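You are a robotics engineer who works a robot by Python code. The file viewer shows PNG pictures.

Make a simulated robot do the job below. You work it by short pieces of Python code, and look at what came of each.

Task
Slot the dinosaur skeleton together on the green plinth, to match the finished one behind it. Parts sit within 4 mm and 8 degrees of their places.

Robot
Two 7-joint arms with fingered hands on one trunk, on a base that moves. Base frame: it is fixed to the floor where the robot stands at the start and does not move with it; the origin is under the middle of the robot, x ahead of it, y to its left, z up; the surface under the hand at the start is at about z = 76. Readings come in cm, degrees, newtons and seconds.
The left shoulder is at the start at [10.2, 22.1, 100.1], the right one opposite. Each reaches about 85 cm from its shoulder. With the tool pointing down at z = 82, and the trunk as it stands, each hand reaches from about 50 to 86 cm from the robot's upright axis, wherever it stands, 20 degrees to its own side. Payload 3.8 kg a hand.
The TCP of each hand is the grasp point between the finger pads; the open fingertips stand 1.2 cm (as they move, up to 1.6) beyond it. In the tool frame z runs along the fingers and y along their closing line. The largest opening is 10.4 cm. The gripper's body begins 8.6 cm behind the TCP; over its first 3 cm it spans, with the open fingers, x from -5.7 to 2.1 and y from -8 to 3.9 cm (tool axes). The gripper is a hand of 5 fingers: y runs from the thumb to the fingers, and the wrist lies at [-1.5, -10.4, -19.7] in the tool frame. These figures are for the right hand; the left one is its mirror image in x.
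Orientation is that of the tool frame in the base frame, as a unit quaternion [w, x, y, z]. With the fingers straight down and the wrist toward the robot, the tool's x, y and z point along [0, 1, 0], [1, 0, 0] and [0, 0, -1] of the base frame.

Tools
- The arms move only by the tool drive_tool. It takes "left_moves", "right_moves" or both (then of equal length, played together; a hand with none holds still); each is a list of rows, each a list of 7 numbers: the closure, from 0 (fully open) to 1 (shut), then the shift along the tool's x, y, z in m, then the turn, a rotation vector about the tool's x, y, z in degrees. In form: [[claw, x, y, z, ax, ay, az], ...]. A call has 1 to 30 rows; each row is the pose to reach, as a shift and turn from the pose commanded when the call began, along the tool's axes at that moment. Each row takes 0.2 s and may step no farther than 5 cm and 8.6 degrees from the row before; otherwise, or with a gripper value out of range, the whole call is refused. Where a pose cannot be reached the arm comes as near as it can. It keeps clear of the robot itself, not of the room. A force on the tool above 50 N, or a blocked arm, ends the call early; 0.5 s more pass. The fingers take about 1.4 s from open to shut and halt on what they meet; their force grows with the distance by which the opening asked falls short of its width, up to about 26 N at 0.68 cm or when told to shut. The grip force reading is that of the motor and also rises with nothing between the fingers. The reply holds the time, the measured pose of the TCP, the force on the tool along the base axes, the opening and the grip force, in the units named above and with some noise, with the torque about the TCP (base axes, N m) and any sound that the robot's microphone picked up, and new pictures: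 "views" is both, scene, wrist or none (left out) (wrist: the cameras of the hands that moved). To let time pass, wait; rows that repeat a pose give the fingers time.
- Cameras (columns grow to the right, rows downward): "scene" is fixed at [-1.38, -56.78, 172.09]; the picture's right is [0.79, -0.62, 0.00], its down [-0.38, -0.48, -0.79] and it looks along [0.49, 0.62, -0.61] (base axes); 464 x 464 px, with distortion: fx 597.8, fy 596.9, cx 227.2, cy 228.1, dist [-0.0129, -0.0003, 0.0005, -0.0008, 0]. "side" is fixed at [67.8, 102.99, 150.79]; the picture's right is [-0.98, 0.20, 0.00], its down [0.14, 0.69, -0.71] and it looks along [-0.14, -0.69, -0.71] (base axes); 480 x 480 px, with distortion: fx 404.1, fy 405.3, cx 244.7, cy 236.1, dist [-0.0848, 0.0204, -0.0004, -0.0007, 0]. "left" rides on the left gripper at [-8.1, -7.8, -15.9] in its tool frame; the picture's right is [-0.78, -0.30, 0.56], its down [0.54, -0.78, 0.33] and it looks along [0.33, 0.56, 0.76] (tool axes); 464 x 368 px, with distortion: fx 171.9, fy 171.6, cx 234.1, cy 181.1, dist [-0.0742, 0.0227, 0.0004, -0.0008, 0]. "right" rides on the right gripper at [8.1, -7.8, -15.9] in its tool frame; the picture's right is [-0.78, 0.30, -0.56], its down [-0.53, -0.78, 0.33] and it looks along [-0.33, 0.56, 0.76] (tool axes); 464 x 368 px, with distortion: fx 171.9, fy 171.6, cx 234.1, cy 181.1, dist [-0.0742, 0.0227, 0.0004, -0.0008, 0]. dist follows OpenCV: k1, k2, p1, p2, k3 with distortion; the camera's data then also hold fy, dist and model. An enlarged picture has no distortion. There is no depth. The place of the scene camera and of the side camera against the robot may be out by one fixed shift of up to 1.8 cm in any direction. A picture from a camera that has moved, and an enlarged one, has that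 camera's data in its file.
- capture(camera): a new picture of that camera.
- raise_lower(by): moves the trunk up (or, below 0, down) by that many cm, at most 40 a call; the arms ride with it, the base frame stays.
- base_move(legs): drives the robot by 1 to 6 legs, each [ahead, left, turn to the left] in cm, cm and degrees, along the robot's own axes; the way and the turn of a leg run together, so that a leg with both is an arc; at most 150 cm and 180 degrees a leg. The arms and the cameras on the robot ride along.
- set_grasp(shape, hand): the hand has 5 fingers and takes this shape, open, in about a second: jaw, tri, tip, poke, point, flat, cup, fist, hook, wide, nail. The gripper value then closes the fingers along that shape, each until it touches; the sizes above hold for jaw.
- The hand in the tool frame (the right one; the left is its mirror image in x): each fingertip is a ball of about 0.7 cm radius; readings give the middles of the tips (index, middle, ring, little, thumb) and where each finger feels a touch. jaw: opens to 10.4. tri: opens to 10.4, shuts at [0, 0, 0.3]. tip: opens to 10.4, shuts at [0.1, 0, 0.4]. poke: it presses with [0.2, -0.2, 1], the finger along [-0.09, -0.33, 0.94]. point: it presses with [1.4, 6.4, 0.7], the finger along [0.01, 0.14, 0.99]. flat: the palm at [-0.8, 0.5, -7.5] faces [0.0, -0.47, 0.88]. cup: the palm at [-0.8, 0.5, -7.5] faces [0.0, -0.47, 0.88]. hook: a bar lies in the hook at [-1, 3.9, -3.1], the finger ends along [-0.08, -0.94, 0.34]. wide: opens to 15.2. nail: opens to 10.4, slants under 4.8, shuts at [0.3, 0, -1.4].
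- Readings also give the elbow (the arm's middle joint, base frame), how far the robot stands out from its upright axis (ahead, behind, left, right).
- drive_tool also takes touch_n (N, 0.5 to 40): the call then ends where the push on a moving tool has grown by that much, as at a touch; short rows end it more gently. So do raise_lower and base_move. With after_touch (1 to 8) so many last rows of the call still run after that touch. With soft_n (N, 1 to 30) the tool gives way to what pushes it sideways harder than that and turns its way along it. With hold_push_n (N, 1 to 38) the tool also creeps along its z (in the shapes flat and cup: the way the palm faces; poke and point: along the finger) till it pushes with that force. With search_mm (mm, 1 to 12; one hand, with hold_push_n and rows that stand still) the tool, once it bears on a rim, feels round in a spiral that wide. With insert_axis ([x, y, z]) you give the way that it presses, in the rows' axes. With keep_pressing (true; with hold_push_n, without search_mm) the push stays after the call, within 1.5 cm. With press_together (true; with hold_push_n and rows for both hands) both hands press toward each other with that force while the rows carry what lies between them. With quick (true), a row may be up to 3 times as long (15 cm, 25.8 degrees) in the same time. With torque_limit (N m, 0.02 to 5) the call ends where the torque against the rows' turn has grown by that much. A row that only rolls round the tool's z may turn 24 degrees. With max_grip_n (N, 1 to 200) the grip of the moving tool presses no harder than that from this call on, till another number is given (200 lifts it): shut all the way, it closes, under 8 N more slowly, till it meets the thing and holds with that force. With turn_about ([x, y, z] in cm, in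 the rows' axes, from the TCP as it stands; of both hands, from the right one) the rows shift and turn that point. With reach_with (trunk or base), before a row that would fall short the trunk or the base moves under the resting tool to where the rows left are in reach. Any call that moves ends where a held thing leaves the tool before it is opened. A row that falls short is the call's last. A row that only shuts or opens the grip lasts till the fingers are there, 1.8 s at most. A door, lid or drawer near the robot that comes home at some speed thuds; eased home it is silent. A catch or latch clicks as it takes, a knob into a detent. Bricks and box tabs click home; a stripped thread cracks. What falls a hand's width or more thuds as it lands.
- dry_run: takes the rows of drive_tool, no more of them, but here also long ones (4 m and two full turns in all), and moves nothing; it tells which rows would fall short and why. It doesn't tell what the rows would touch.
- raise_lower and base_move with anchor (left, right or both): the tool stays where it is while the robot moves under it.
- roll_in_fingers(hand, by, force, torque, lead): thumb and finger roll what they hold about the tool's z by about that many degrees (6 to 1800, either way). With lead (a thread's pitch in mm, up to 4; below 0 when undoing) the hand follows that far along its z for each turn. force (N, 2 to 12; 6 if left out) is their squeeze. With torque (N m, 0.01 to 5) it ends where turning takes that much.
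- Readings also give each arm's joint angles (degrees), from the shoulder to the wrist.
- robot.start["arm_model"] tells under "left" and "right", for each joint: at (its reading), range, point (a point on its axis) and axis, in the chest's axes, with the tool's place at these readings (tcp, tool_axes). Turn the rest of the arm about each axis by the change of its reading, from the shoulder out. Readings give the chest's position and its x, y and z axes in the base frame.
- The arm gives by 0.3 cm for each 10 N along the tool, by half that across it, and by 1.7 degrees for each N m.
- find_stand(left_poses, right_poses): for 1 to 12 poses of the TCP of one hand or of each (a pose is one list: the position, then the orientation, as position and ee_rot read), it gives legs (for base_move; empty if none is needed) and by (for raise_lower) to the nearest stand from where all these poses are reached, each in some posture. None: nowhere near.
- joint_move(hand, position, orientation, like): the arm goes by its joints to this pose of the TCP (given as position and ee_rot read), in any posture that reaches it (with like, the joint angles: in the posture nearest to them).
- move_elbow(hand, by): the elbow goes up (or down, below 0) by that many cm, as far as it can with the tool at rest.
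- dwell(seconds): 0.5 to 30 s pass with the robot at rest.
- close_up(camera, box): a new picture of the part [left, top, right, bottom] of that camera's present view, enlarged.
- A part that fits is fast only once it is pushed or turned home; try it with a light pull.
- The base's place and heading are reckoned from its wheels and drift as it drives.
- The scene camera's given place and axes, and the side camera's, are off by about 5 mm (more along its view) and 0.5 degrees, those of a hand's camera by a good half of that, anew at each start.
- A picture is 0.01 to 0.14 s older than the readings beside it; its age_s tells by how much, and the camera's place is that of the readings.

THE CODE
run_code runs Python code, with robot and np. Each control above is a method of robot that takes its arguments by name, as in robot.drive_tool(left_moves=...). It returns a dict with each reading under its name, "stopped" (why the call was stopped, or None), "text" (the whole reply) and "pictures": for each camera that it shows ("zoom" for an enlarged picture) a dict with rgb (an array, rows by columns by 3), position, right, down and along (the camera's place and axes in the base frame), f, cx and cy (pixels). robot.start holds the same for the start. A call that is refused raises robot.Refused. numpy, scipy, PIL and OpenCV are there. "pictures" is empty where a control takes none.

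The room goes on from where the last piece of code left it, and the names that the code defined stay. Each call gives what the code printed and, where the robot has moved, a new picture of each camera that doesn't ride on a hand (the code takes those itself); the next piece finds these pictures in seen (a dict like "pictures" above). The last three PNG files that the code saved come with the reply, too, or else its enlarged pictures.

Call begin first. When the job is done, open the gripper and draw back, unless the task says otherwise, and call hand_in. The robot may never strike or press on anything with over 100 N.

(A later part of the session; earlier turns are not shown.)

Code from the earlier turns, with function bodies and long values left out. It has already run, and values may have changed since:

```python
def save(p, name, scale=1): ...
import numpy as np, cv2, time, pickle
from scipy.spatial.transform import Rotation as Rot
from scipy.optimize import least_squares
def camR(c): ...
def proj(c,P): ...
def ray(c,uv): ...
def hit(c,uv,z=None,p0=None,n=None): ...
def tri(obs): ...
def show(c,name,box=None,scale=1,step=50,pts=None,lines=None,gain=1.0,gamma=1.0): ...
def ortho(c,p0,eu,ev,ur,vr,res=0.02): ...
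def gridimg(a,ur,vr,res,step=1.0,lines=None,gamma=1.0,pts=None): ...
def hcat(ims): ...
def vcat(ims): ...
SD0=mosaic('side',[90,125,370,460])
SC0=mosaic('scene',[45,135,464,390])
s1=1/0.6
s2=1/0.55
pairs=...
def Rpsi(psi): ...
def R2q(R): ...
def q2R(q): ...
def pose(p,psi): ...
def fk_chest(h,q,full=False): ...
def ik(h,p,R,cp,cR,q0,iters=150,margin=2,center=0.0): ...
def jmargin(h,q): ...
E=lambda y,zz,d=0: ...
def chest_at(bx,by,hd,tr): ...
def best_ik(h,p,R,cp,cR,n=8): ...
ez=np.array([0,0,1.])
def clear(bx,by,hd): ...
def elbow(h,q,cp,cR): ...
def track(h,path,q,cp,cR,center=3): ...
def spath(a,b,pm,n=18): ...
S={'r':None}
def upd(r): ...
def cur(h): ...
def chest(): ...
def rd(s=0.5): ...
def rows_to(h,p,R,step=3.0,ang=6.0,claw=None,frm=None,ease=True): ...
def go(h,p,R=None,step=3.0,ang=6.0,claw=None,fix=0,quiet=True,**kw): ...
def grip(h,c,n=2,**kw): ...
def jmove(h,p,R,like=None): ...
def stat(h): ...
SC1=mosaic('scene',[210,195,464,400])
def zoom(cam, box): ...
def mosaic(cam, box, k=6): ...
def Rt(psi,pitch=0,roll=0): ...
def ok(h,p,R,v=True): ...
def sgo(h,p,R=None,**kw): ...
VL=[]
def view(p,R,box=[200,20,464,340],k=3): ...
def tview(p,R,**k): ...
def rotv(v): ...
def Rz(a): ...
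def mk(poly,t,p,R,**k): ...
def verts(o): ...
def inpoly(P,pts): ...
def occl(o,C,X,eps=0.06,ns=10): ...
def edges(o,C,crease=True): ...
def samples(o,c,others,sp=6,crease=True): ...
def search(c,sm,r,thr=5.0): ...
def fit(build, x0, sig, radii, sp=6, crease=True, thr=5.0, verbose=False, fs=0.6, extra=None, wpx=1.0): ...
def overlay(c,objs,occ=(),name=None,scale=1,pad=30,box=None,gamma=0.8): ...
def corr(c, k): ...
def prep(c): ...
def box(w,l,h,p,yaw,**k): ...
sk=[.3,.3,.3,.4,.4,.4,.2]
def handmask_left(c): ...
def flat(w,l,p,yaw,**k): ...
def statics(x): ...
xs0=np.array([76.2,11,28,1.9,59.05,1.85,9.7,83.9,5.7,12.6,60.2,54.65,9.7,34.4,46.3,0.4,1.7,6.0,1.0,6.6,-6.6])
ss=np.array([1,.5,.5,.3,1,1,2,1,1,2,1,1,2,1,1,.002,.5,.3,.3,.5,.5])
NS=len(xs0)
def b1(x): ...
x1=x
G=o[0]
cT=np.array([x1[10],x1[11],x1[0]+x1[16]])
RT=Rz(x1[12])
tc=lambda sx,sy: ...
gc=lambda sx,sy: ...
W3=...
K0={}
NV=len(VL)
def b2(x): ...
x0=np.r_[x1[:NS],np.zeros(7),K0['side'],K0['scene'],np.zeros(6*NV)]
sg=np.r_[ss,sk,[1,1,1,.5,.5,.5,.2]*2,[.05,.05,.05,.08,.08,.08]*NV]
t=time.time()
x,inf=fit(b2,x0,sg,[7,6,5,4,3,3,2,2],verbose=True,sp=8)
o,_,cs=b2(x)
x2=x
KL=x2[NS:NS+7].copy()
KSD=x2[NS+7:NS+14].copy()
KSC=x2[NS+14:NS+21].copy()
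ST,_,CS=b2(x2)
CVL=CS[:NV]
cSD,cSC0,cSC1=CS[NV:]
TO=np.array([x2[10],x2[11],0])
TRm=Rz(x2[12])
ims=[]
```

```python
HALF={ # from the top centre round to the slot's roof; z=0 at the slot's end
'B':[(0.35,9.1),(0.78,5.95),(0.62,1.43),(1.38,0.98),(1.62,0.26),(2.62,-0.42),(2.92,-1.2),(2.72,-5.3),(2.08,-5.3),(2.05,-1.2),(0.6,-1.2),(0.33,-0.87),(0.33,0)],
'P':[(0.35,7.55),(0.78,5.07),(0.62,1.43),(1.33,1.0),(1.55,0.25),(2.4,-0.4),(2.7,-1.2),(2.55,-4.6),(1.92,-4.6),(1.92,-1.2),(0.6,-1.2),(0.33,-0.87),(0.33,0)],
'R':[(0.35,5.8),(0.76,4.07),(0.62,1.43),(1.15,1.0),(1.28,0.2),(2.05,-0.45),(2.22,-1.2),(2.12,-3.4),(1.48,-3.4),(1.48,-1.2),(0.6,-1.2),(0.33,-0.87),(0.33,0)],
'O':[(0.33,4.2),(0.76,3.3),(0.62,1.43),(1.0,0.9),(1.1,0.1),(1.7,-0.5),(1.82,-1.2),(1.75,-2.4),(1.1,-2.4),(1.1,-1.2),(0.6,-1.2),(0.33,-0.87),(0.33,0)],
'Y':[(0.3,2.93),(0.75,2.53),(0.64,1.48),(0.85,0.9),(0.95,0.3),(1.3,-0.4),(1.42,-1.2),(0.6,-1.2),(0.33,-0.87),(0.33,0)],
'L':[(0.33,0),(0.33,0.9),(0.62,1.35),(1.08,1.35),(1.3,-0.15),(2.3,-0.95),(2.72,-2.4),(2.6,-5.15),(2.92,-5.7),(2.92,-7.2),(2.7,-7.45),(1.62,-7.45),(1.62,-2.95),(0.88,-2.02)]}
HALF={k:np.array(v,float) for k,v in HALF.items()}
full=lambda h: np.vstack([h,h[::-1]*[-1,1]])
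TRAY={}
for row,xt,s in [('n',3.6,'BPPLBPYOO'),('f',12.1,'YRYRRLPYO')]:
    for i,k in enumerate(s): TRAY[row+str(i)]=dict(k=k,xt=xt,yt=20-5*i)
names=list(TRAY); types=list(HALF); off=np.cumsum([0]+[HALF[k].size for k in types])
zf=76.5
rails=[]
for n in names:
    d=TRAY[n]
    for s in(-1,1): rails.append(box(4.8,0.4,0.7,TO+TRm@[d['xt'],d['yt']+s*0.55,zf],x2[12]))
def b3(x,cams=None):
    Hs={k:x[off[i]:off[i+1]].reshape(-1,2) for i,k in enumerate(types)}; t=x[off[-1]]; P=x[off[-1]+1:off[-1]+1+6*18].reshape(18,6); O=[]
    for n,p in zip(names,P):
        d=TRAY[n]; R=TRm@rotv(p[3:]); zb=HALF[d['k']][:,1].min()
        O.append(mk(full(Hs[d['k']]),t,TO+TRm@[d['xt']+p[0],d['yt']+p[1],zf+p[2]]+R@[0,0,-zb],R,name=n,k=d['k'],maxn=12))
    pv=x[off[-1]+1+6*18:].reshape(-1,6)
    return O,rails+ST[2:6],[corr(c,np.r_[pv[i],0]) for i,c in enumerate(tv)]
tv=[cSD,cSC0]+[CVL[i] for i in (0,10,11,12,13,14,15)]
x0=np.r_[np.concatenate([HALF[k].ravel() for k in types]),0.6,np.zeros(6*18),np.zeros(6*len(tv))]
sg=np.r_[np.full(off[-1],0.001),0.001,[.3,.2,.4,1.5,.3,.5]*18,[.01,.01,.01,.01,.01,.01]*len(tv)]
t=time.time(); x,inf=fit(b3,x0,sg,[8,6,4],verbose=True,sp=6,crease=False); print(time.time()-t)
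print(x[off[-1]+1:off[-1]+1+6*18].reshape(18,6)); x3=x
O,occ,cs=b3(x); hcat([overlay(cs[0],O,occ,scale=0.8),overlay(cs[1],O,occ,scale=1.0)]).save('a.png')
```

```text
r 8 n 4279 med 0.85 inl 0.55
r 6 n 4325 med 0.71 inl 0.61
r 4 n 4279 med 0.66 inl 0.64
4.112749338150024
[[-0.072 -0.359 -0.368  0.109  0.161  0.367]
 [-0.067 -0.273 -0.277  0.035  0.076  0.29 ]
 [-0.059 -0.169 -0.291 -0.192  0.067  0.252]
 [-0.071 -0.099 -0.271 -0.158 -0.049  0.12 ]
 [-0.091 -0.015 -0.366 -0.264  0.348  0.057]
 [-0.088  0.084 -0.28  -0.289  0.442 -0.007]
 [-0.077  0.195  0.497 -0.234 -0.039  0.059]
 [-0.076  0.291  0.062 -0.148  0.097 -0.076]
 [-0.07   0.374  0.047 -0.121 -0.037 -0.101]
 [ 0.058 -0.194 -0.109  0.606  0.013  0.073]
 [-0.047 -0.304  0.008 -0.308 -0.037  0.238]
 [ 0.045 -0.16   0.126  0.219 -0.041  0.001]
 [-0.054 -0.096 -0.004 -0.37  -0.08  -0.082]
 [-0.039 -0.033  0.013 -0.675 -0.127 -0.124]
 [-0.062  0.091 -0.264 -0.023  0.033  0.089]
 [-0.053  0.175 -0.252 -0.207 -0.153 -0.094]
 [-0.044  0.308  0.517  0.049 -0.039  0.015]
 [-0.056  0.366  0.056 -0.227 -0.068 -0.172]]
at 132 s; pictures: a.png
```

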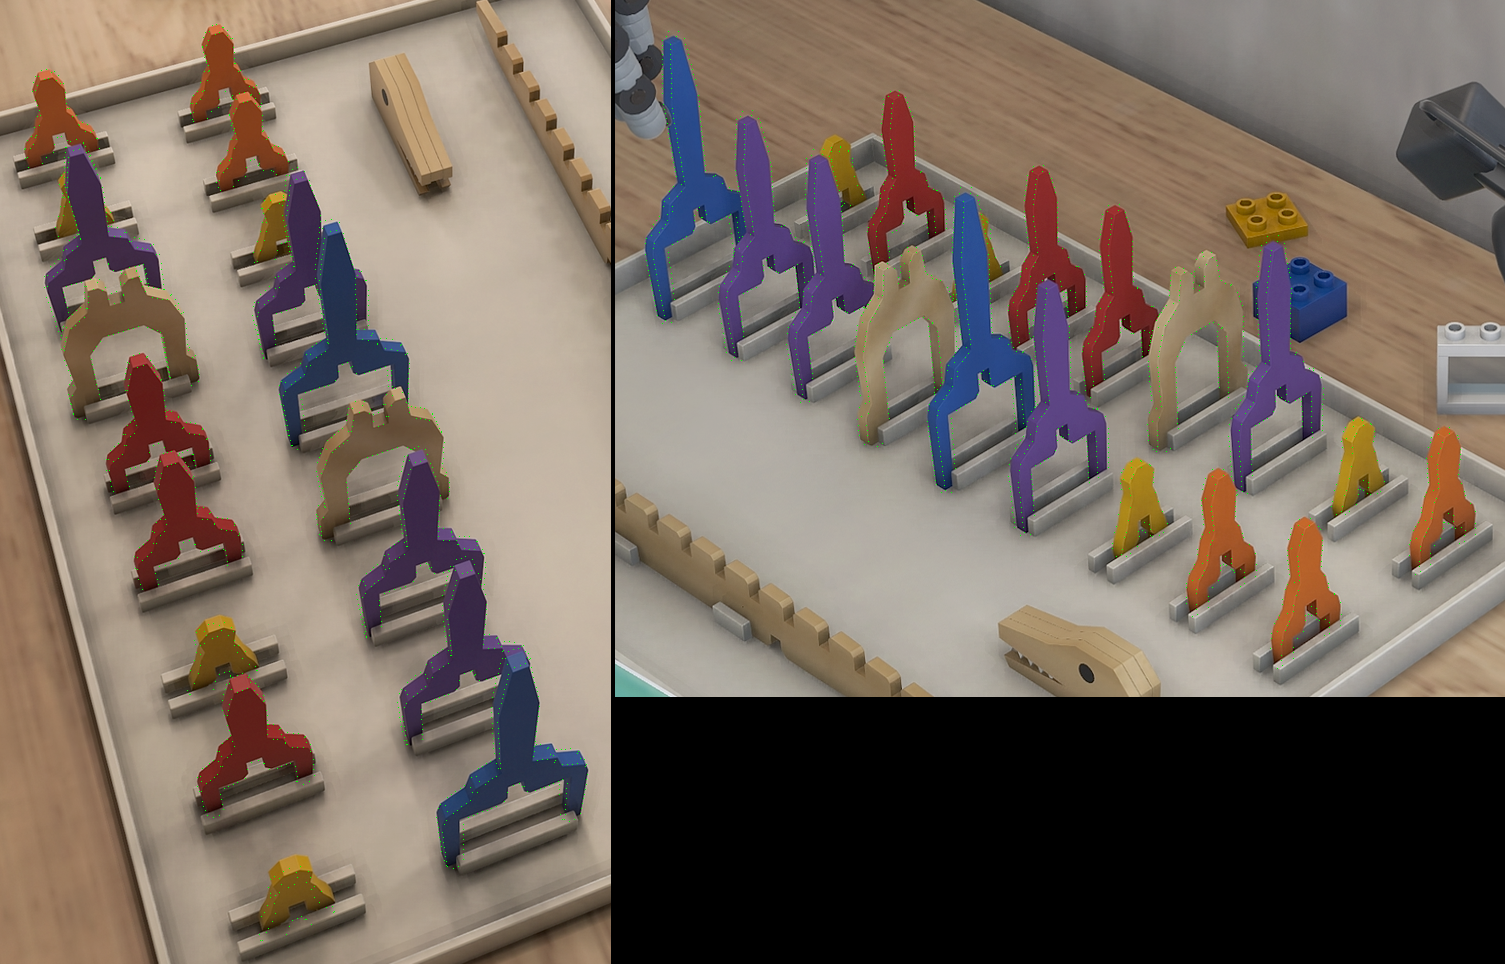

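```python
Kp=np.array([x2[7],x2[8],0]); KR=Rz(x2[9]); Gp=np.array([x2[4],x2[5],0]); GR=Rz(x2[6])
ims=[]
for c in [cSC1,CVL[8]]:
    ims.append(gridimg(ortho(c,Kp-0.3*KR[:,0],-KR[:,1],ez,(-26,27),(77.5,95.5),0.035),(-26,27),(77.5,95.5),0.035,gamma=0.7))
vcat(ims).save('a.png')
ims=[]
for c in [cSC0,CVL[14],CVL[13]]:
    ims.append(gridimg(ortho(c,TO+(-11.3-0.3)*TRm[:,0],TRm[:,1],ez,(-22,22),(75.5,85),0.028),(-22,22),(75.5,85),0.028,gamma=0.9))
vcat(ims).save('b.png')
```

```text
at 132 s; pictures: a.png, b.png
```

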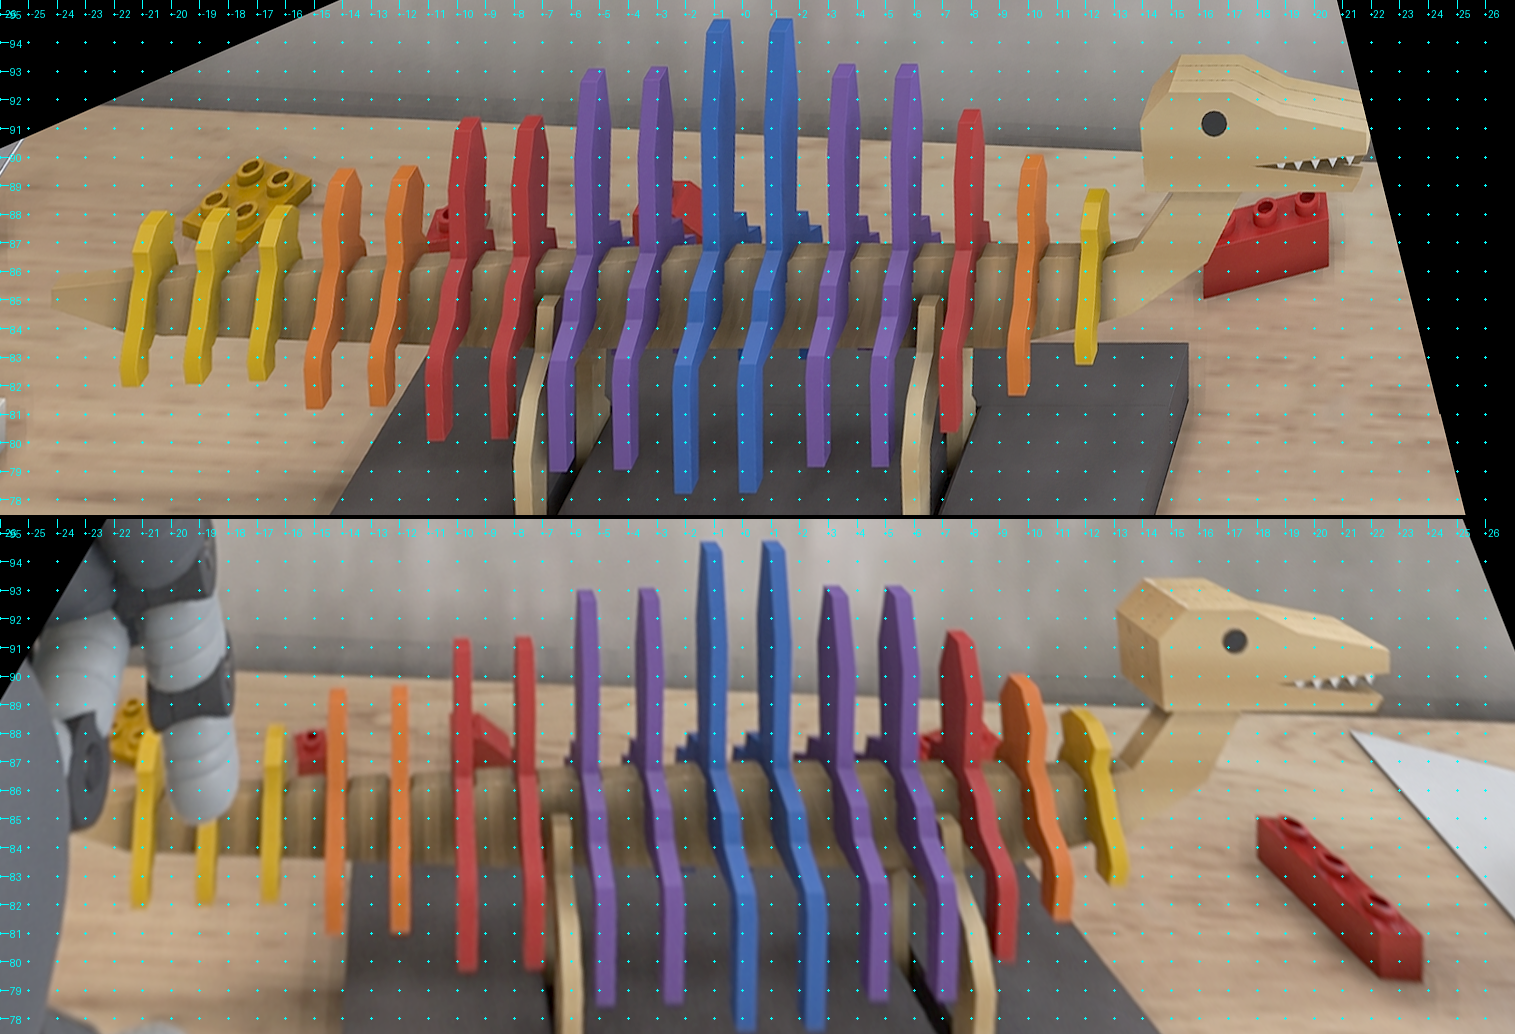

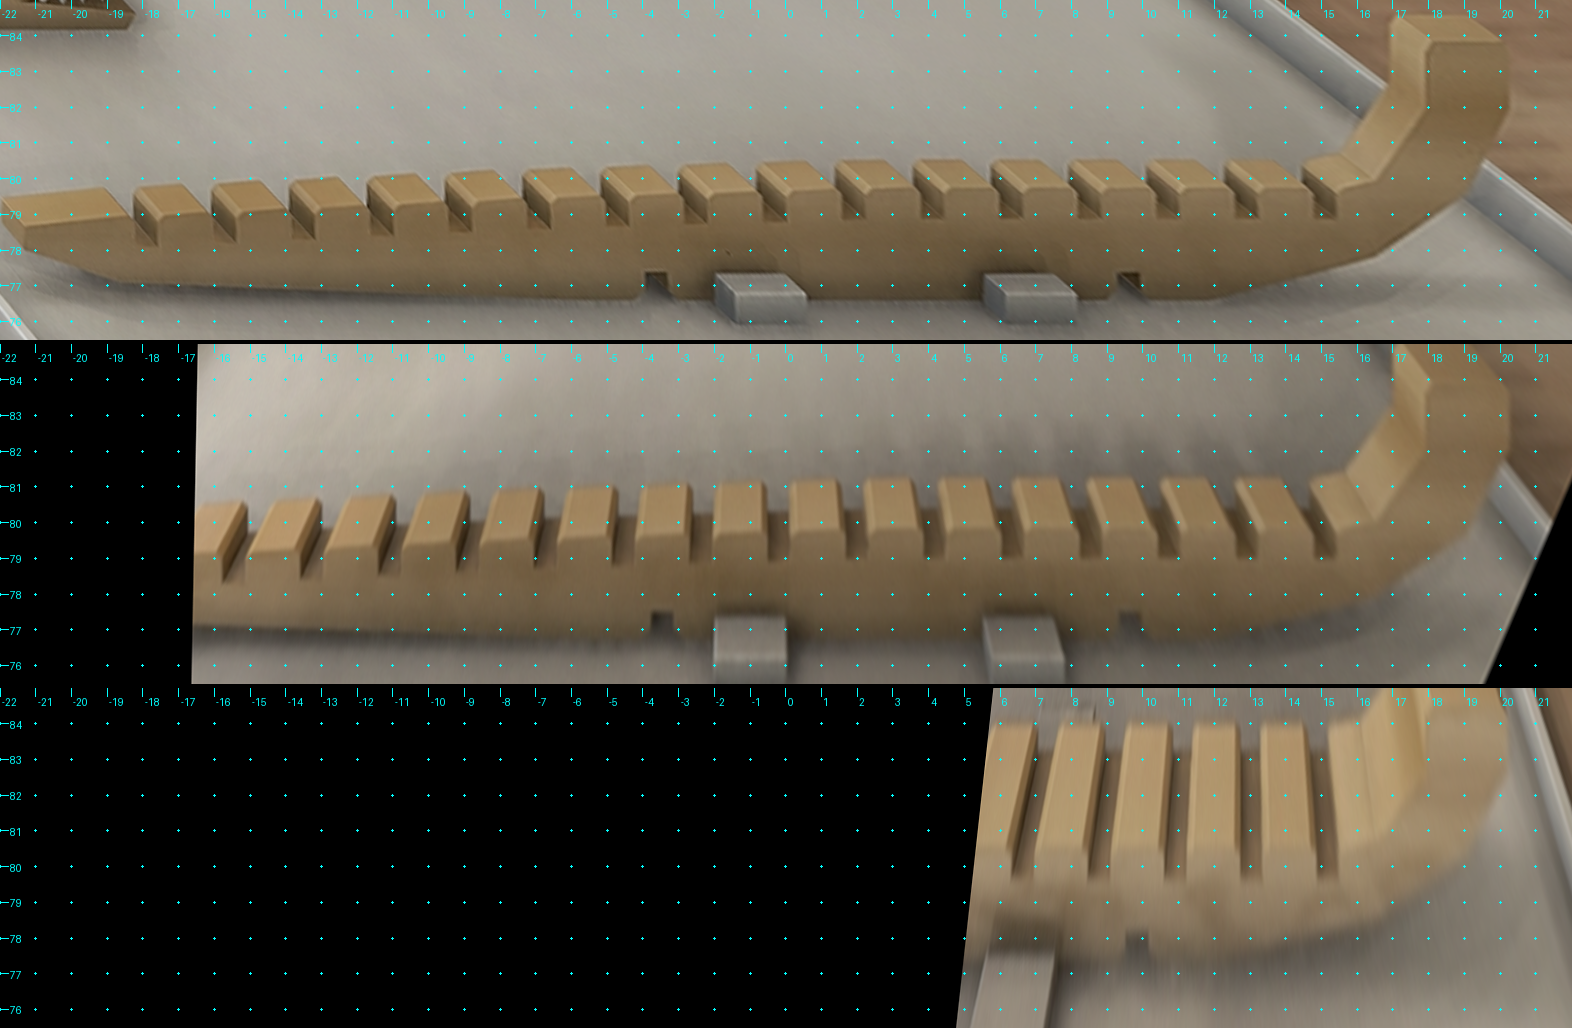

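```python
UN=-20.9+2.2*np.arange(16)
def spine_poly(s):
    wn=s[:16]; nw,dep,ch,lw,ld,lc=s[16:22]; V=s[22:].reshape(-1,2); P=[V[0],V[1]]
    top=lambda u: np.interp(u,UN,wn)+dep
    for u,w in zip(UN,wn):
        a,b=u-nw/2,u+nw/2
        P+=[(a-ch,top(a-ch)),(a,top(a)-ch),(a,w),(b,w),(b,top(b)-ch),(b+ch,top(b+ch))]
    P+=list(V[2:11])
    for u in(6.6,-6.6): P+=[(u+lw/2+lc,0),(u+lw/2,lc),(u+lw/2,ld),(u-lw/2,ld),(u-lw/2,lc),(u-lw/2-lc,0)]
    P+=list(V[11:]); return np.array(P,float)
sp0=np.r_[[1.53,1.65,1.75,1.85,1.95,2.02,2.1,2.18,2.23,2.27,2.3,2.3,2.3,2.3,2.3,2.3],0.66,0.9,0.2,0.66,0.8,0.2,
  np.array([(-24.35,1.4),(-24.35,2.1),(13.5,3.4),(14.9,5.2),(14.9,6.95),(15.15,7.2),(17.0,7.2),(17.25,6.95),(17.25,5.2),(16.1,2.8),(13.5,1.2),(-14,0.22),(-21.6,0.5)]).ravel()]
_sp=spine_poly
def spine_poly(s):
    P=_sp(s); k=2+96+9; return np.vstack([P[:k],[(9.0,0)],P[k:]])
blocks=[box(0.6,2.0,0.8,TO+TRm@[-11.2+s*0.65,y,zf],x2[12]) for s in(-1,1) for y in(-1.0,6.55)]
tv=[cSD,cSC0]+[CVL[i] for i in (0,10,11,13,14,15)]
def b4(x):
    n=len(sp0); p=x[n+1:n+7]; pv=x[n+7:].reshape(-1,6)
    o=mk(spine_poly(x[:n]),x[n],TO+TRm@[-11.2+p[0],3.0+p[1],76.55+p[2]],TRm@Rz(90)@rotv(p[3:]),name='spine')
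    return [o],blocks+ST[2:6],[corr(c,np.r_[pv[i],0]) for i,c in enumerate(tv)]
sg=np.r_[np.full(len(sp0),0.001),0.001,.3,.3,.3,1,.1,.5,[.02]*6*len(tv)]
x0=np.r_[sp0,0.6,np.zeros(6+6*len(tv))]
x,inf=fit(b4,x0,sg,[6,4,3],verbose=True,sp=4)
sg[:len(sp0)]=0.03; sg[len(sp0)]=0.03; sg[22:len(sp0)]=0.1
x,inf=fit(b4,x,sg,[3,3,2,2],verbose=True,sp=4); x4=x; n=len(sp0)
print(x[:16],x[16:22],x[22:n].reshape(-1,2).T,x[n:n+7],sep='\n'); print(inf['per'])
O,occ,cs=b4(x); hcat([overlay(cs[1],O,occ,scale=1.5),overlay(cs[6],O,occ,scale=0.7)]).save('a.png')
ims=[gridimg(ortho(cSC0,TO+(-4.85-0.9)*TRm[:,0],TRm[:,1],ez,(-20.5,-9.5),(75.5,82),0.02),(-20.5,-9.5),(75.5,82),0.02),
 gridimg(ortho(cSC1,Kp-0.9*KR[:,0],-KR[:,1],ez,(12.5,23.5),(87.5,94),0.02),(12.5,23.5),(87.5,94),0.02),
 gridimg(ortho(CVL[14],TO+(-4.85-0.9)*TRm[:,0],TRm[:,1],ez,(-20.5,-9.5),(75.5,82),0.02),(-20.5,-9.5),(75.5,82),0.02),
 gridimg(ortho(CVL[8],Kp-0.9*KR[:,0],-KR[:,1],ez,(12.5,23.5),(87.5,94),0.02),(12.5,23.5),(87.5,94),0.02)]
vcat([hcat(ims[:2]),hcat(ims[2:])]).save('b.png')
```

```text
r 6 n 3823 med 0.45 inl 0.75
r 4 n 3737 med 0.38 inl 0.85
r 3 n 3698 med 0.36 inl 0.88
r 3 n 3698 med 0.20 inl 0.92
r 3 n 3657 med 0.20 inl 0.92
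r 2 n 3600 med 0.19 inl 0.95
r 2 n 3597 med 0.19 inl 0.95
[1.545 1.648 1.745 1.841 1.941 2.024 2.093 2.157 2.217 2.278 2.303 2.297 2.294 2.292 2.289 2.284]
[0.648 0.895 0.182 0.668 0.805 0.218]
[[-24.319 -24.332  13.497  14.884  14.94   15.126  17.093  17.299  17.267  16.061  13.491 -13.999 -21.605]
 [  1.452   2.134   3.373   5.291   6.904   7.269   7.258   6.95    5.278   2.935   1.199   0.233   0.535]]
[ 0.577  0.002  0.124 -0.072 -0.148 -0.077  0.007]
[(0, 0, 758, 697, 0.1446556963750123), (1, 0, 700, 679, 0.18147405830127644), (2, 0, 333, 280, 0.3122068870909599), (3, 0, 260, 236, 0.13810294922576408), (4, 0, 411, 371, 0.15176769505561025), (5, 0, 380, 324, 0.2727274842712869), (6, 0, 659, 562, 0.2179476294888002), (7, 0, 340, 254, 0.3164997607134676)]
at 132 s; pictures: a.png, b.png
```

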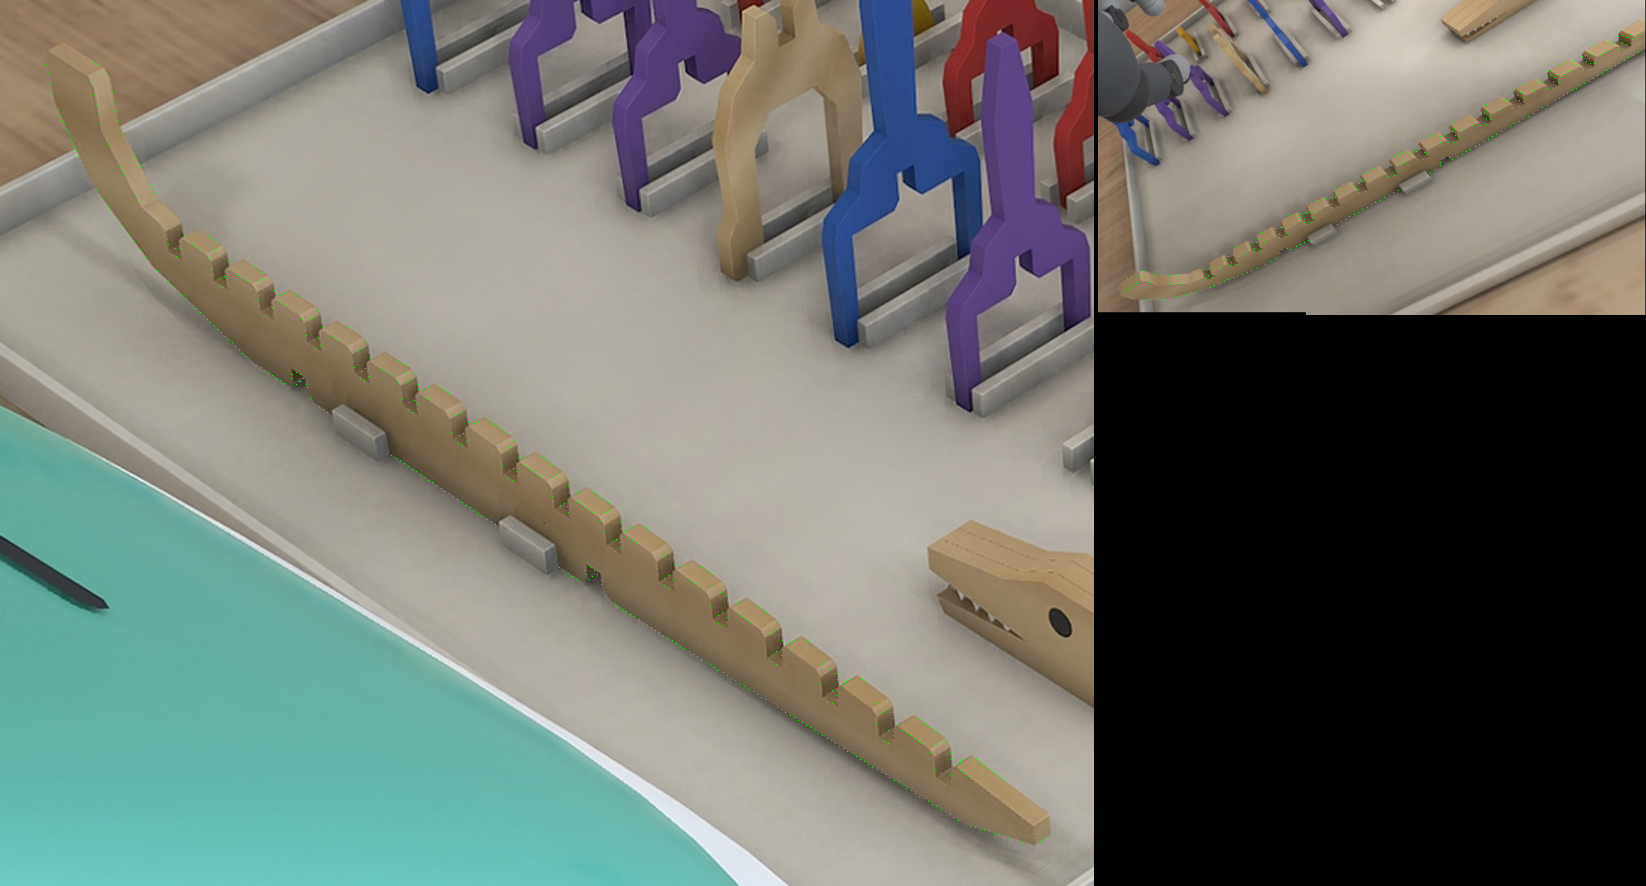

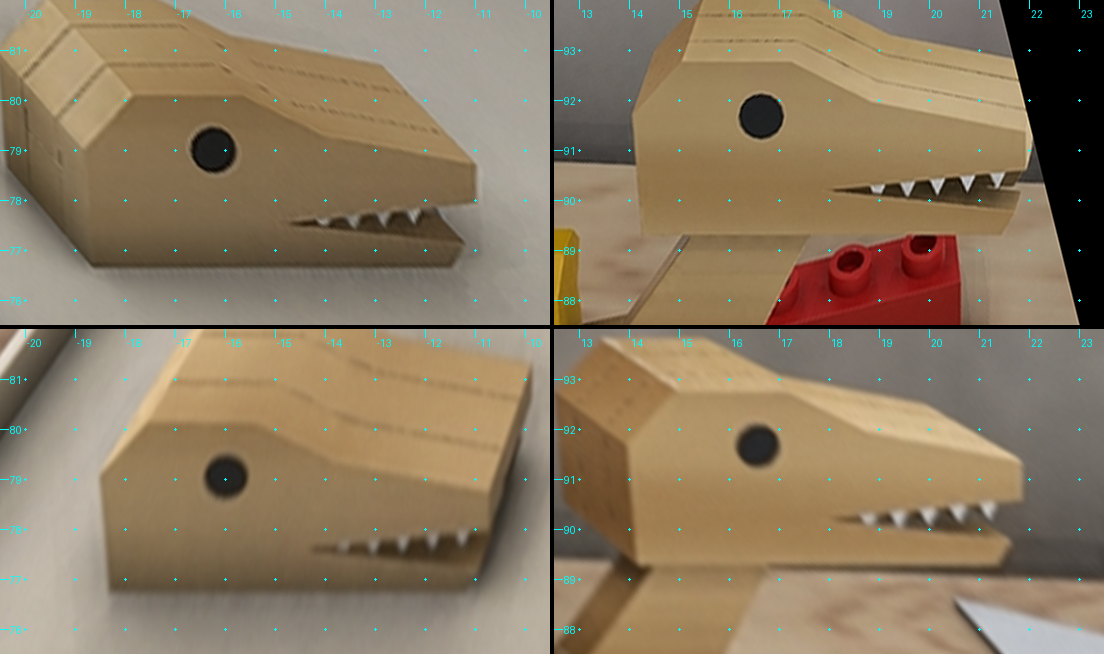

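```python
SP=spine_poly(x4[:len(sp0)]); WN=x4[:16].copy(); SPT=b4(x4)[0][0]
SEQ='YYYOORRPPBBPPROY'
SK0=np.array([(0,0),(7.25,0),(7.55,0.5),(3.85,0.88),(7.72,1.3),(7.72,2.05),(4.65,2.65),(3.05,3.45),(0.8,3.45),(-0.15,2.4)],float)
P3=x3[off[-1]+1:off[-1]+1+6*18].reshape(18,6)
ztop={k:np.median([zf+P3[i,2]-HALF[k][:,1].min() for i,n in enumerate(names) if TRAY[n]['k']==k]) for k in types}
ztop['Y']=zf+0.5+1.2
H0={k:HALF[k].copy() for k in types}
for k in types:
    zb=H0[k][:,1].min(); new=zf-ztop[k]; print(k,ztop[k],zb,new)
    if k=='Y': H0[k]=np.array([(0.3,2.93),(0.75,2.53),(0.64,1.48),(0.85,0.9),(0.95,0.3),(1.3,-0.4),(1.42,-1.2),(1.38,-1.7),(0.75,-1.7),(0.75,-1.2),(0.6,-1.2),(0.33,-0.87),(0.33,0)])
    else: H0[k][H0[k][:,1]<zb+0.4,1]+=new-zb
off=np.cumsum([0]+[H0[k].size for k in types]); o_=off[-1]
tv=[cSD,cSC0,cSC1]+[CVL[i] for i in (0,1,7,8,9,10,11,12,13,14,15)]
def model_objs(Hs,t,p,R,zs,dy,skp,SK,tsk,dz=np.zeros(16),zl=0.8):
    # p,R: plinth frame. spine origin at height zs
    o0=p+R@[0,dy,zs]; Rs=R@Rz(-90); O=[mk(SP,t,o0,Rs,name='spine',maxn=10)]
    for i,k in enumerate(SEQ): O.append(mk(full(Hs[k]),t,o0+Rs@[UN[i],0,WN[i]+dz[i]],R,name='m%d'%i,k=k,maxn=10))
    for u in(-6.6,6.6): O.append(mk(full(Hs['L']),t,o0+Rs@[u,0,zl],R,name='leg',k='L',maxn=10))
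    O.append(mk(SK,tsk,o0+Rs@[skp[0],0,skp[1]],Rs,name='skull',maxn=15)); return O
def b5(x):
    Hs={k:x[off[i]:off[i+1]].reshape(-1,2) for i,k in enumerate(types)}; t=x[o_]; g=x[o_+1:o_+6]; zz=dict(zip(types,x[o_+6:o_+12])); m=x[o_+12:o_+20]; SK=x[o_+20:o_+40].reshape(-1,2); sk_=x[o_+40:o_+44]; O=[]
    R=Rz(g[4])
    for n in names:
        d=TRAY[n]; O.append(mk(full(Hs[d['k']]),t,TO+R@[g[0] if n[0]=='n' else g[1],g[2]-g[3]*int(n[1]),zz[d['k']]],R,name=n,k=d['k'],maxn=10))
    O.append(mk(SK,sk_[0],TO+R@[sk_[1],sk_[2],sk_[3]],R@Rz(90),name='skullT',maxn=15))
    O+=model_objs(Hs,t,Kp+Rz(m[0])@[m[1],0,0],Rz(m[0]),m[2],m[3],m[4:6],SK,sk_[0],zl=m[6])
    pv=x[o_+44:].reshape(-1,6)
    return O,rails+ST[1:6],[corr(c,np.r_[pv[i],0]) for i,c in enumerate(tv)]
rails=[box(4.8,0.4,0.7,TO+TRm@[3.53 if n[0]=='n' else 12.05,19.64-4.908*int(n[1])+s*0.55,zf],x2[12]) for n in names for s in(-1,1)]
x0=np.r_[np.concatenate([H0[k].ravel() for k in types]),0.59,3.53,12.05,19.64,4.908,x2[12],[ztop[k] for k in types],x2[9],0,83.35,-0.17,14.05,5.95,0.8,0,SK0.ravel(),1.8,-4.75,-18.45,76.5,np.zeros(6*len(tv))]
sg=np.r_[np.full(o_,0.001),0.001,.1,.1,.1,.02,.2,[.2]*6,.5,.2,.2,.2,.2,.2,.2,.01,[.001]*20,.1,.2,.2,.2,[.04,.04,.04,.06,.06,.06]*len(tv)]
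t=time.time(); x,inf=fit(b5,x0,sg,[6,4],verbose=True,sp=6,crease=False); print(time.time()-t)
sg[:o_]=0.08; sg[o_]=0.03; sg[o_+20:o_+40]=0.06
x,inf=fit(b5,x,sg,[5,4,3],verbose=True,sp=5); x5=x; print(time.time()-t)
```

```text
B 81.43277221389161 -5.3 -4.93277221389161
P 80.82107213959907 -4.6 -4.321072139599067
R 79.90786970258489 -3.4 -3.4078697025848896
O 78.95555394584805 -2.4 -2.4555539458480524
Y 78.2 -1.2 -1.7000000000000028
L 83.68274145646305 -7.45 -7.182741456463049
r 6 n 11538 med 0.59 inl 0.68
r 4 n 11460 med 0.54 inl 0.72
6.780117511749268
r 5 n 21558 med 0.26 inl 0.85
r 4 n 21633 med 0.25 inl 0.89
r 3 n 21479 med 0.24 inl 0.91
19.986610889434814
at 132 s; pictures: none, as the robot has not moved
```

```python
sg[:o_]=0.05
x,inf=fit(b5,x5,sg,[3,2,2],verbose=True,sp=4); x5=x
for i,k in enumerate(types): print(k,np.round(x[off[i]:off[i+1]].reshape(-1,2),2).tolist())
print(x[o_:o_+6],x[o_+6:o_+12],x[o_+12:o_+20],x[o_+20:o_+40].reshape(-1,2).T,x[o_+40:o_+44],sep='\n'); print(x[o_+44:].reshape(-1,6))
O,occ,cs=b5(x); overlay(cs[2],O[19:],occ,scale=1.25,name='a.png')
```

```text
r 3 n 25466 med 0.23 inl 0.92
r 2 n 25068 med 0.22 inl 0.95
r 2 n 25074 med 0.22 inl 0.95
B [[0.29, 8.8], [0.73, 5.89], [0.59, 1.4], [1.6, 0.9], [1.79, 0.0], [2.75, -0.6], [2.89, -1.19], [2.74, -4.99], [2.22, -4.97], [2.21, -1.18], [0.56, -1.17], [0.33, -0.89], [0.34, 0.03]]
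P [[0.29, 7.2], [0.73, 4.92], [0.59, 1.4], [1.41, 0.9], [1.6, -0.0], [2.44, -0.6], [2.59, -1.19], [2.44, -4.39], [1.92, -4.31], [1.91, -1.18], [0.55, -1.17], [0.33, -0.89], [0.33, 0.02]]
R [[0.29, 5.6], [0.74, 3.93], [0.58, 1.39], [1.21, 0.86], [1.29, 0.06], [2.06, -0.62], [2.19, -1.2], [2.04, -3.59], [1.51, -3.53], [1.51, -1.17], [0.56, -1.17], [0.33, -0.9], [0.33, 0.02]]
O [[0.3, 3.99], [0.74, 2.95], [0.58, 1.4], [0.94, 0.85], [1.07, 0.04], [1.68, -0.66], [1.79, -1.23], [1.64, -2.69], [1.12, -2.64], [1.11, -1.17], [0.57, -1.2], [0.33, -0.89], [0.33, 0.02]]
Y [[0.3, 2.8], [0.74, 2.23], [0.57, 1.41], [0.83, 0.82], [0.91, 0.21], [1.18, -0.47], [1.4, -1.15], [1.25, -1.98], [0.69, -1.95], [0.73, -1.19], [0.59, -1.2], [0.32, -0.91], [0.32, 0.01]]
L [[0.34, -0.03], [0.31, 0.91], [0.65, 1.34], [1.09, 1.36], [1.3, -0.06], [2.2, -0.85], [2.69, -2.45], [2.49, -5.02], [2.91, -5.73], [2.89, -7.05], [2.78, -7.27], [1.61, -7.13], [1.61, -3.02], [0.89, -2.03]]
[ 0.58   3.472 11.976 19.627  4.9    9.783]
[81.507 80.905 80.106 79.199 78.504 83.756]
[12.82  -0.065 83.297 -0.025 14.055  5.912  0.844  0.   ]
[[ 0.051  7.208  7.529  3.821  7.694  7.74   4.644  3.044  0.856 -0.148]
 [ 0.001 -0.011  0.481  0.897  1.275  2.065  2.664  3.464  3.468  2.377]]
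[  1.629  -4.838 -18.518  76.532]
[[-0.028 -0.034  0.052 -0.018  0.039 -0.023]
 [-0.01  -0.061  0.167 -0.018 -0.019  0.073]
 [-0.044 -0.026  0.136  0.002 -0.008  0.078]
 [ 0.073  0.004 -0.057 -0.049 -0.115  0.038]
 [ 0.037 -0.014 -0.01  -0.095 -0.104  0.065]
 [ 0.021  0.01   0.018 -0.081 -0.051  0.058]
 [ 0.003  0.006 -0.004 -0.068 -0.07   0.067]
 [ 0.042  0.009  0.026 -0.033 -0.138  0.061]
 [-0.016  0.016  0.031 -0.073  0.019  0.035]
 [-0.012  0.033 -0.028  0.018  0.004  0.045]
 [ 0.04  -0.005 -0.001 -0.051 -0.042  0.027]
 [-0.017 -0.027 -0.088 -0.022 -0.007  0.012]
 [-0.057 -0.056 -0.016 -0.071  0.053  0.04 ]
 [-0.004 -0.038 -0.039 -0.052  0.006  0.053]]
at 132 s; pictures: a.png
```

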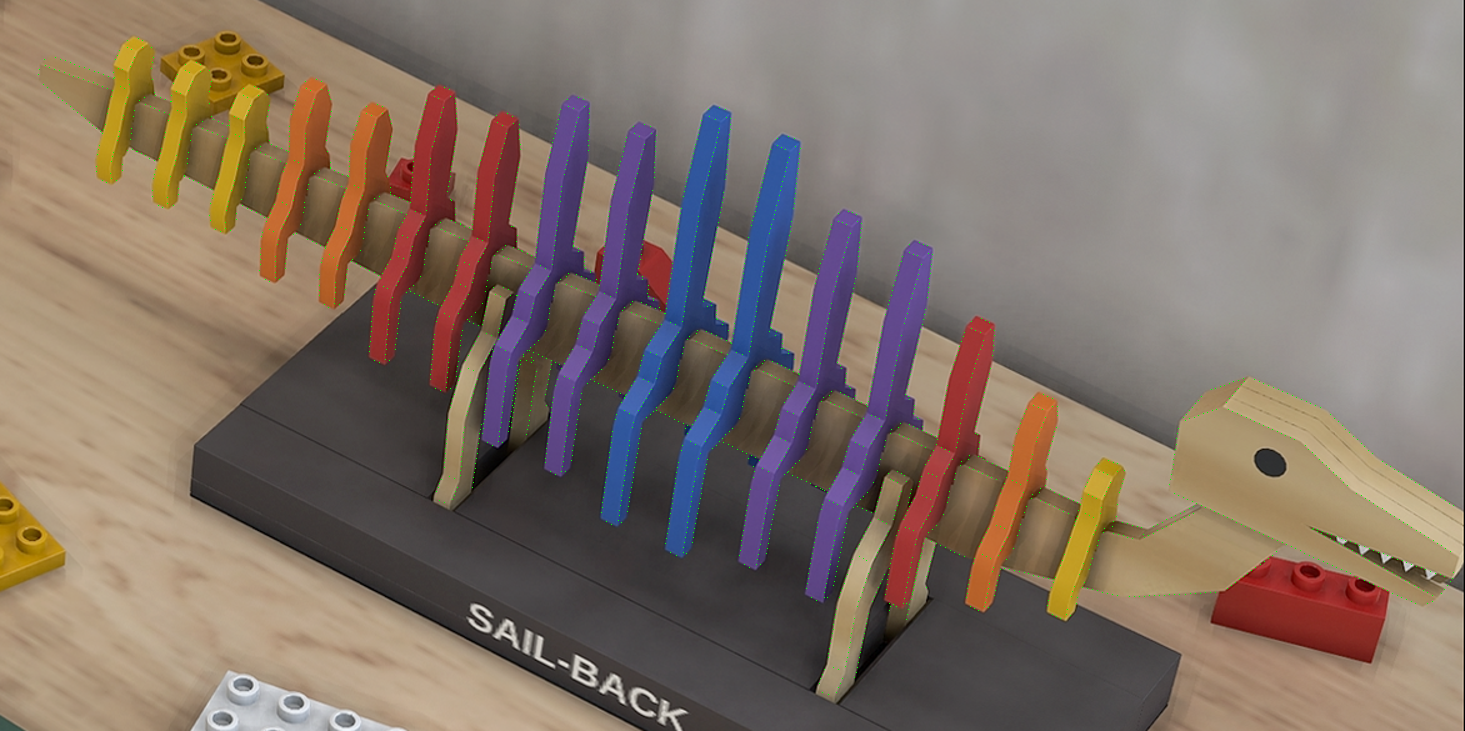

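```python
HS={k:x5[off[i]:off[i+1]].reshape(-1,2).copy() for i,k in enumerate(types)}
for k in 'BPROY': HS[k][-1]=(0.33,0.0)
HS['B'][7:9,1]=-5.0; HS['P'][7:9,1]=-4.4; HS['R'][7:9,1]=-3.6; HS['O'][7:9,1]=-2.7; HS['Y'][7:9,1]=-2.0
HS['L'][0]=(0.33,0); HS['L'][1]=(0.33,0.91); HS['L'][10]=(2.72,-7.25); HS['L'][11]=(1.61,-7.25)
SK=x5[o_+20:o_+40].reshape(-1,2).copy(); TH=0.585
O5,_,CS5=b5(x5); TOBJ={o['name']:o for o in O5[:19]}; TOBJ['spine']=SPT; MODEL=O5[19:]
pickle.dump(dict(HS=HS,SK=SK,SP=SP,WN=WN,TOBJ=TOBJ,x2=x2,x5=x5,KL=KL,KSD=KSD,KSC=KSC),open('cad.pkl','wb'))
KC={'left':KL,'side':KSD+x5[o_+44:].reshape(-1,6)[0].tolist().__class__(list(x5[o_+44:o_+50])+[0]),'scene':KSC+np.r_[x5[o_+56:o_+62],0],'right':np.zeros(7)}
NOM={k:{kk:vv for kk,vv in robot.start['pictures'][k].items() if kk!='rgb'} for k in('side','scene')}
def fshot(cam,P,half=None,k=6):
    # zoom of a fixed camera about points P
    uv=proj(corr(NOM[cam],KC[cam]),P); lo=uv.min(0)-3; hi=uv.max(0)+3
    return prep(corr(mosaic(cam,[lo[0],lo[1],hi[0],hi[1]],k=k),KC[cam]))
grip('left',0.85)
P=np.array([58,35,108.]); ims=[]
def Rfrom(y=None,x=None):
    dn=np.array([0,0,-1.]); a=y if y is not None else x; z=dn-a*(a@dn); z/=np.linalg.norm(z)
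    return np.c_[np.cross(y,z),y,z] if y is not None else np.c_[x,np.cross(z,x),z]
d=P+[0,0,3]-NOM['side']['position']; d/=np.linalg.norm(d)
for R,eu in [(Rfrom(x=-d),1),(Rfrom(y=d),0)]:
    if not ok('left',P,R): continue
    go('left',P,R); rd(); stat('left'); p,R=cur('left')
    c=fshot('side',[p+R@[a,b,cc] for a in(-7,7) for b in(-9,6) for cc in(-13,2)],k=5)
    ur=(-10,6) if eu==1 else (-7,8)
    ims.append(gridimg(ortho(c,p,R[:,eu],-R[:,2],ur,(-2,14),0.025),ur,(-2,14),0.025,gamma=0.6)); print(S['r']['left_fingertips'])
hcat(ims).save('a.png')
```

```text
left [57.81, 35.05, 107.86] [-0.17, 0.73, 0.632, 0.196] q [ -8. 131.   9. 134.  67. -70.  70.] elb [31.82, 53.15, 141.0] F [-0.2, -0.6, 0.4] gap 1.47 0.0 chest [5.67, 16.4, 123.05]
[[-0.11, 1.57, 0.43], [1.01, -0.3, -4.67], [2.5, -0.73, -5.61], [3.56, -0.83, -6.17], [0.0, -1.67, 0.25]]
left [58.15, 34.86, 108.03] [-0.261, 0.963, -0.069, 0.021] q [-21. 120.  22. 105. 121. -74. -54.] elb [35.22, 55.22, 135.63] F [-1.4, -0.3, -0.3] gap 1.47 0.1 chest [5.68, 16.38, 123.05]
[[-0.11, 1.57, 0.43], [1.01, -0.3, -4.67], [2.5, -0.73, -5.61], [3.56, -0.83, -6.17], [0.0, -1.67, 0.25]]
at 144 s; pictures: scene, side, a.png
```

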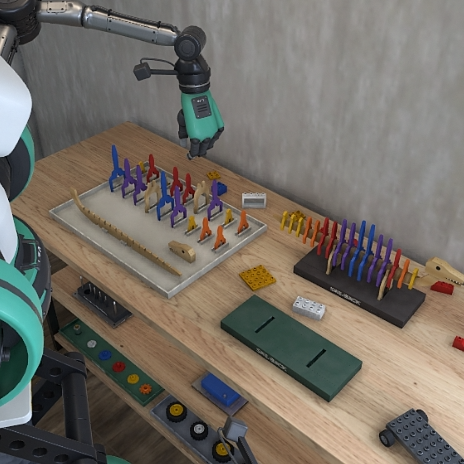

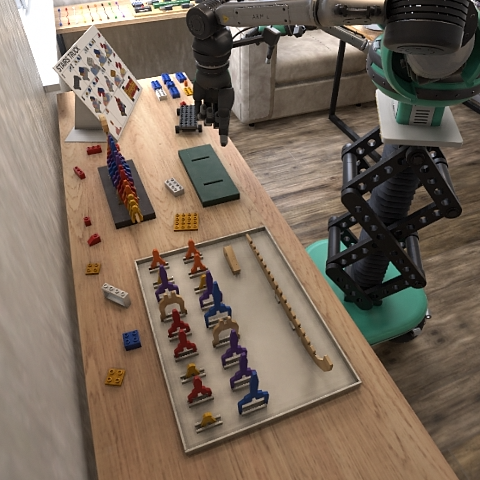

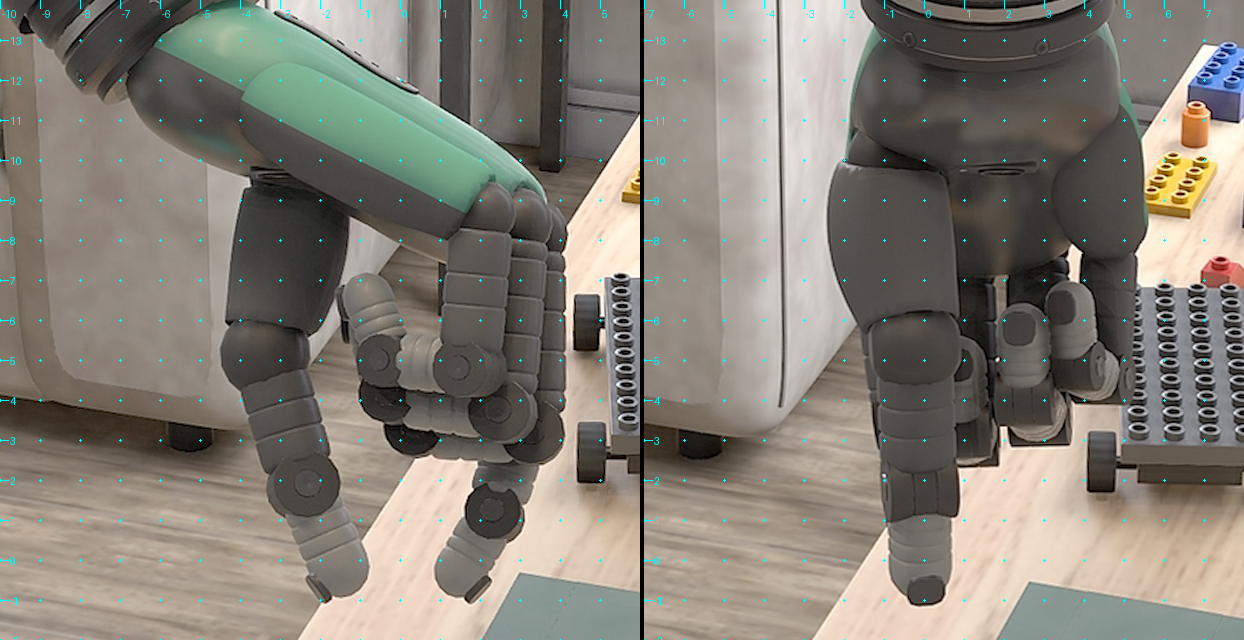

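```python
sgo('left',(62,30,102),Rt(9.8)); stat('left')
idx=(0,1,7,8,9,10,11,12,13,14,15); cl={i:CS5[3+j] for j,i in enumerate(idx)}
gv=[CS5[0],CS5[2]]+[cl.get(i,CVL[i]) for i in (1,2,3,4,5,6,7,8,9,15)]
def b6(x):
    G=box(x[0],x[1],x[2],[x[3],x[4],x[5]-x[2]],x[6],name='G',maxn=40); pv=x[7:].reshape(-1,6)
    return [G]+MODEL,[],[corr(c,np.r_[pv[i],0]) for i,c in enumerate(gv)]
x,inf=fit(b6,np.r_[11,28.04,2.14,x2[4],x2[5],78.26,x2[6],np.zeros(6*len(gv))],np.r_[.05,.05,.1,.2,.2,.2,.3,[.03,.03,.03,.03,.03,.03]*len(gv)],[4,3,2],crease=False,verbose=True,sp=8)
print(x[:7],inf['sd'][:7]); O,_,cs=b6(x); G=O[0]; Gp=np.array([x[3],x[4],0]); GR=Rz(x[6]); GZ=x[5]; GYAW=x[6]
ims=[]
for c in [cs[1],cs[4],cs[5],cs[8]]:
    ims.append(hcat([gridimg(ortho(c,Gp+[0,0,GZ],GR[:,0],GR[:,1],(-3.6,3.6),(y-1.2,y+1.2),0.0125),(-3.6,3.6),(y-1.2,y+1.2),0.0125,step=0.5,gamma=0.55) for y in(6.6,-6.6)]))
vcat(ims).save('a.png')
```

```text
left [61.91, 29.9, 102.09] [0.0, 0.643, 0.766, -0.004] q [-18. 132.   7. 124.  69. -49.  98.] elb [34.81, 51.62, 140.18] F [-0.3, -0.3, -0.1] gap 1.47 0.1 chest [5.8, 16.5, 123.04]
r 4 n 5813 med 0.20 inl 0.91
r 3 n 5809 med 0.19 inl 0.93
r 2 n 5734 med 0.18 inl 0.96
[11.006 28.026  2.112 59.011  1.913 78.257  9.781] [0.007 0.01  0.015 0.004 0.005 0.01  0.016]
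at 150 s; pictures: scene, side, a.png
```

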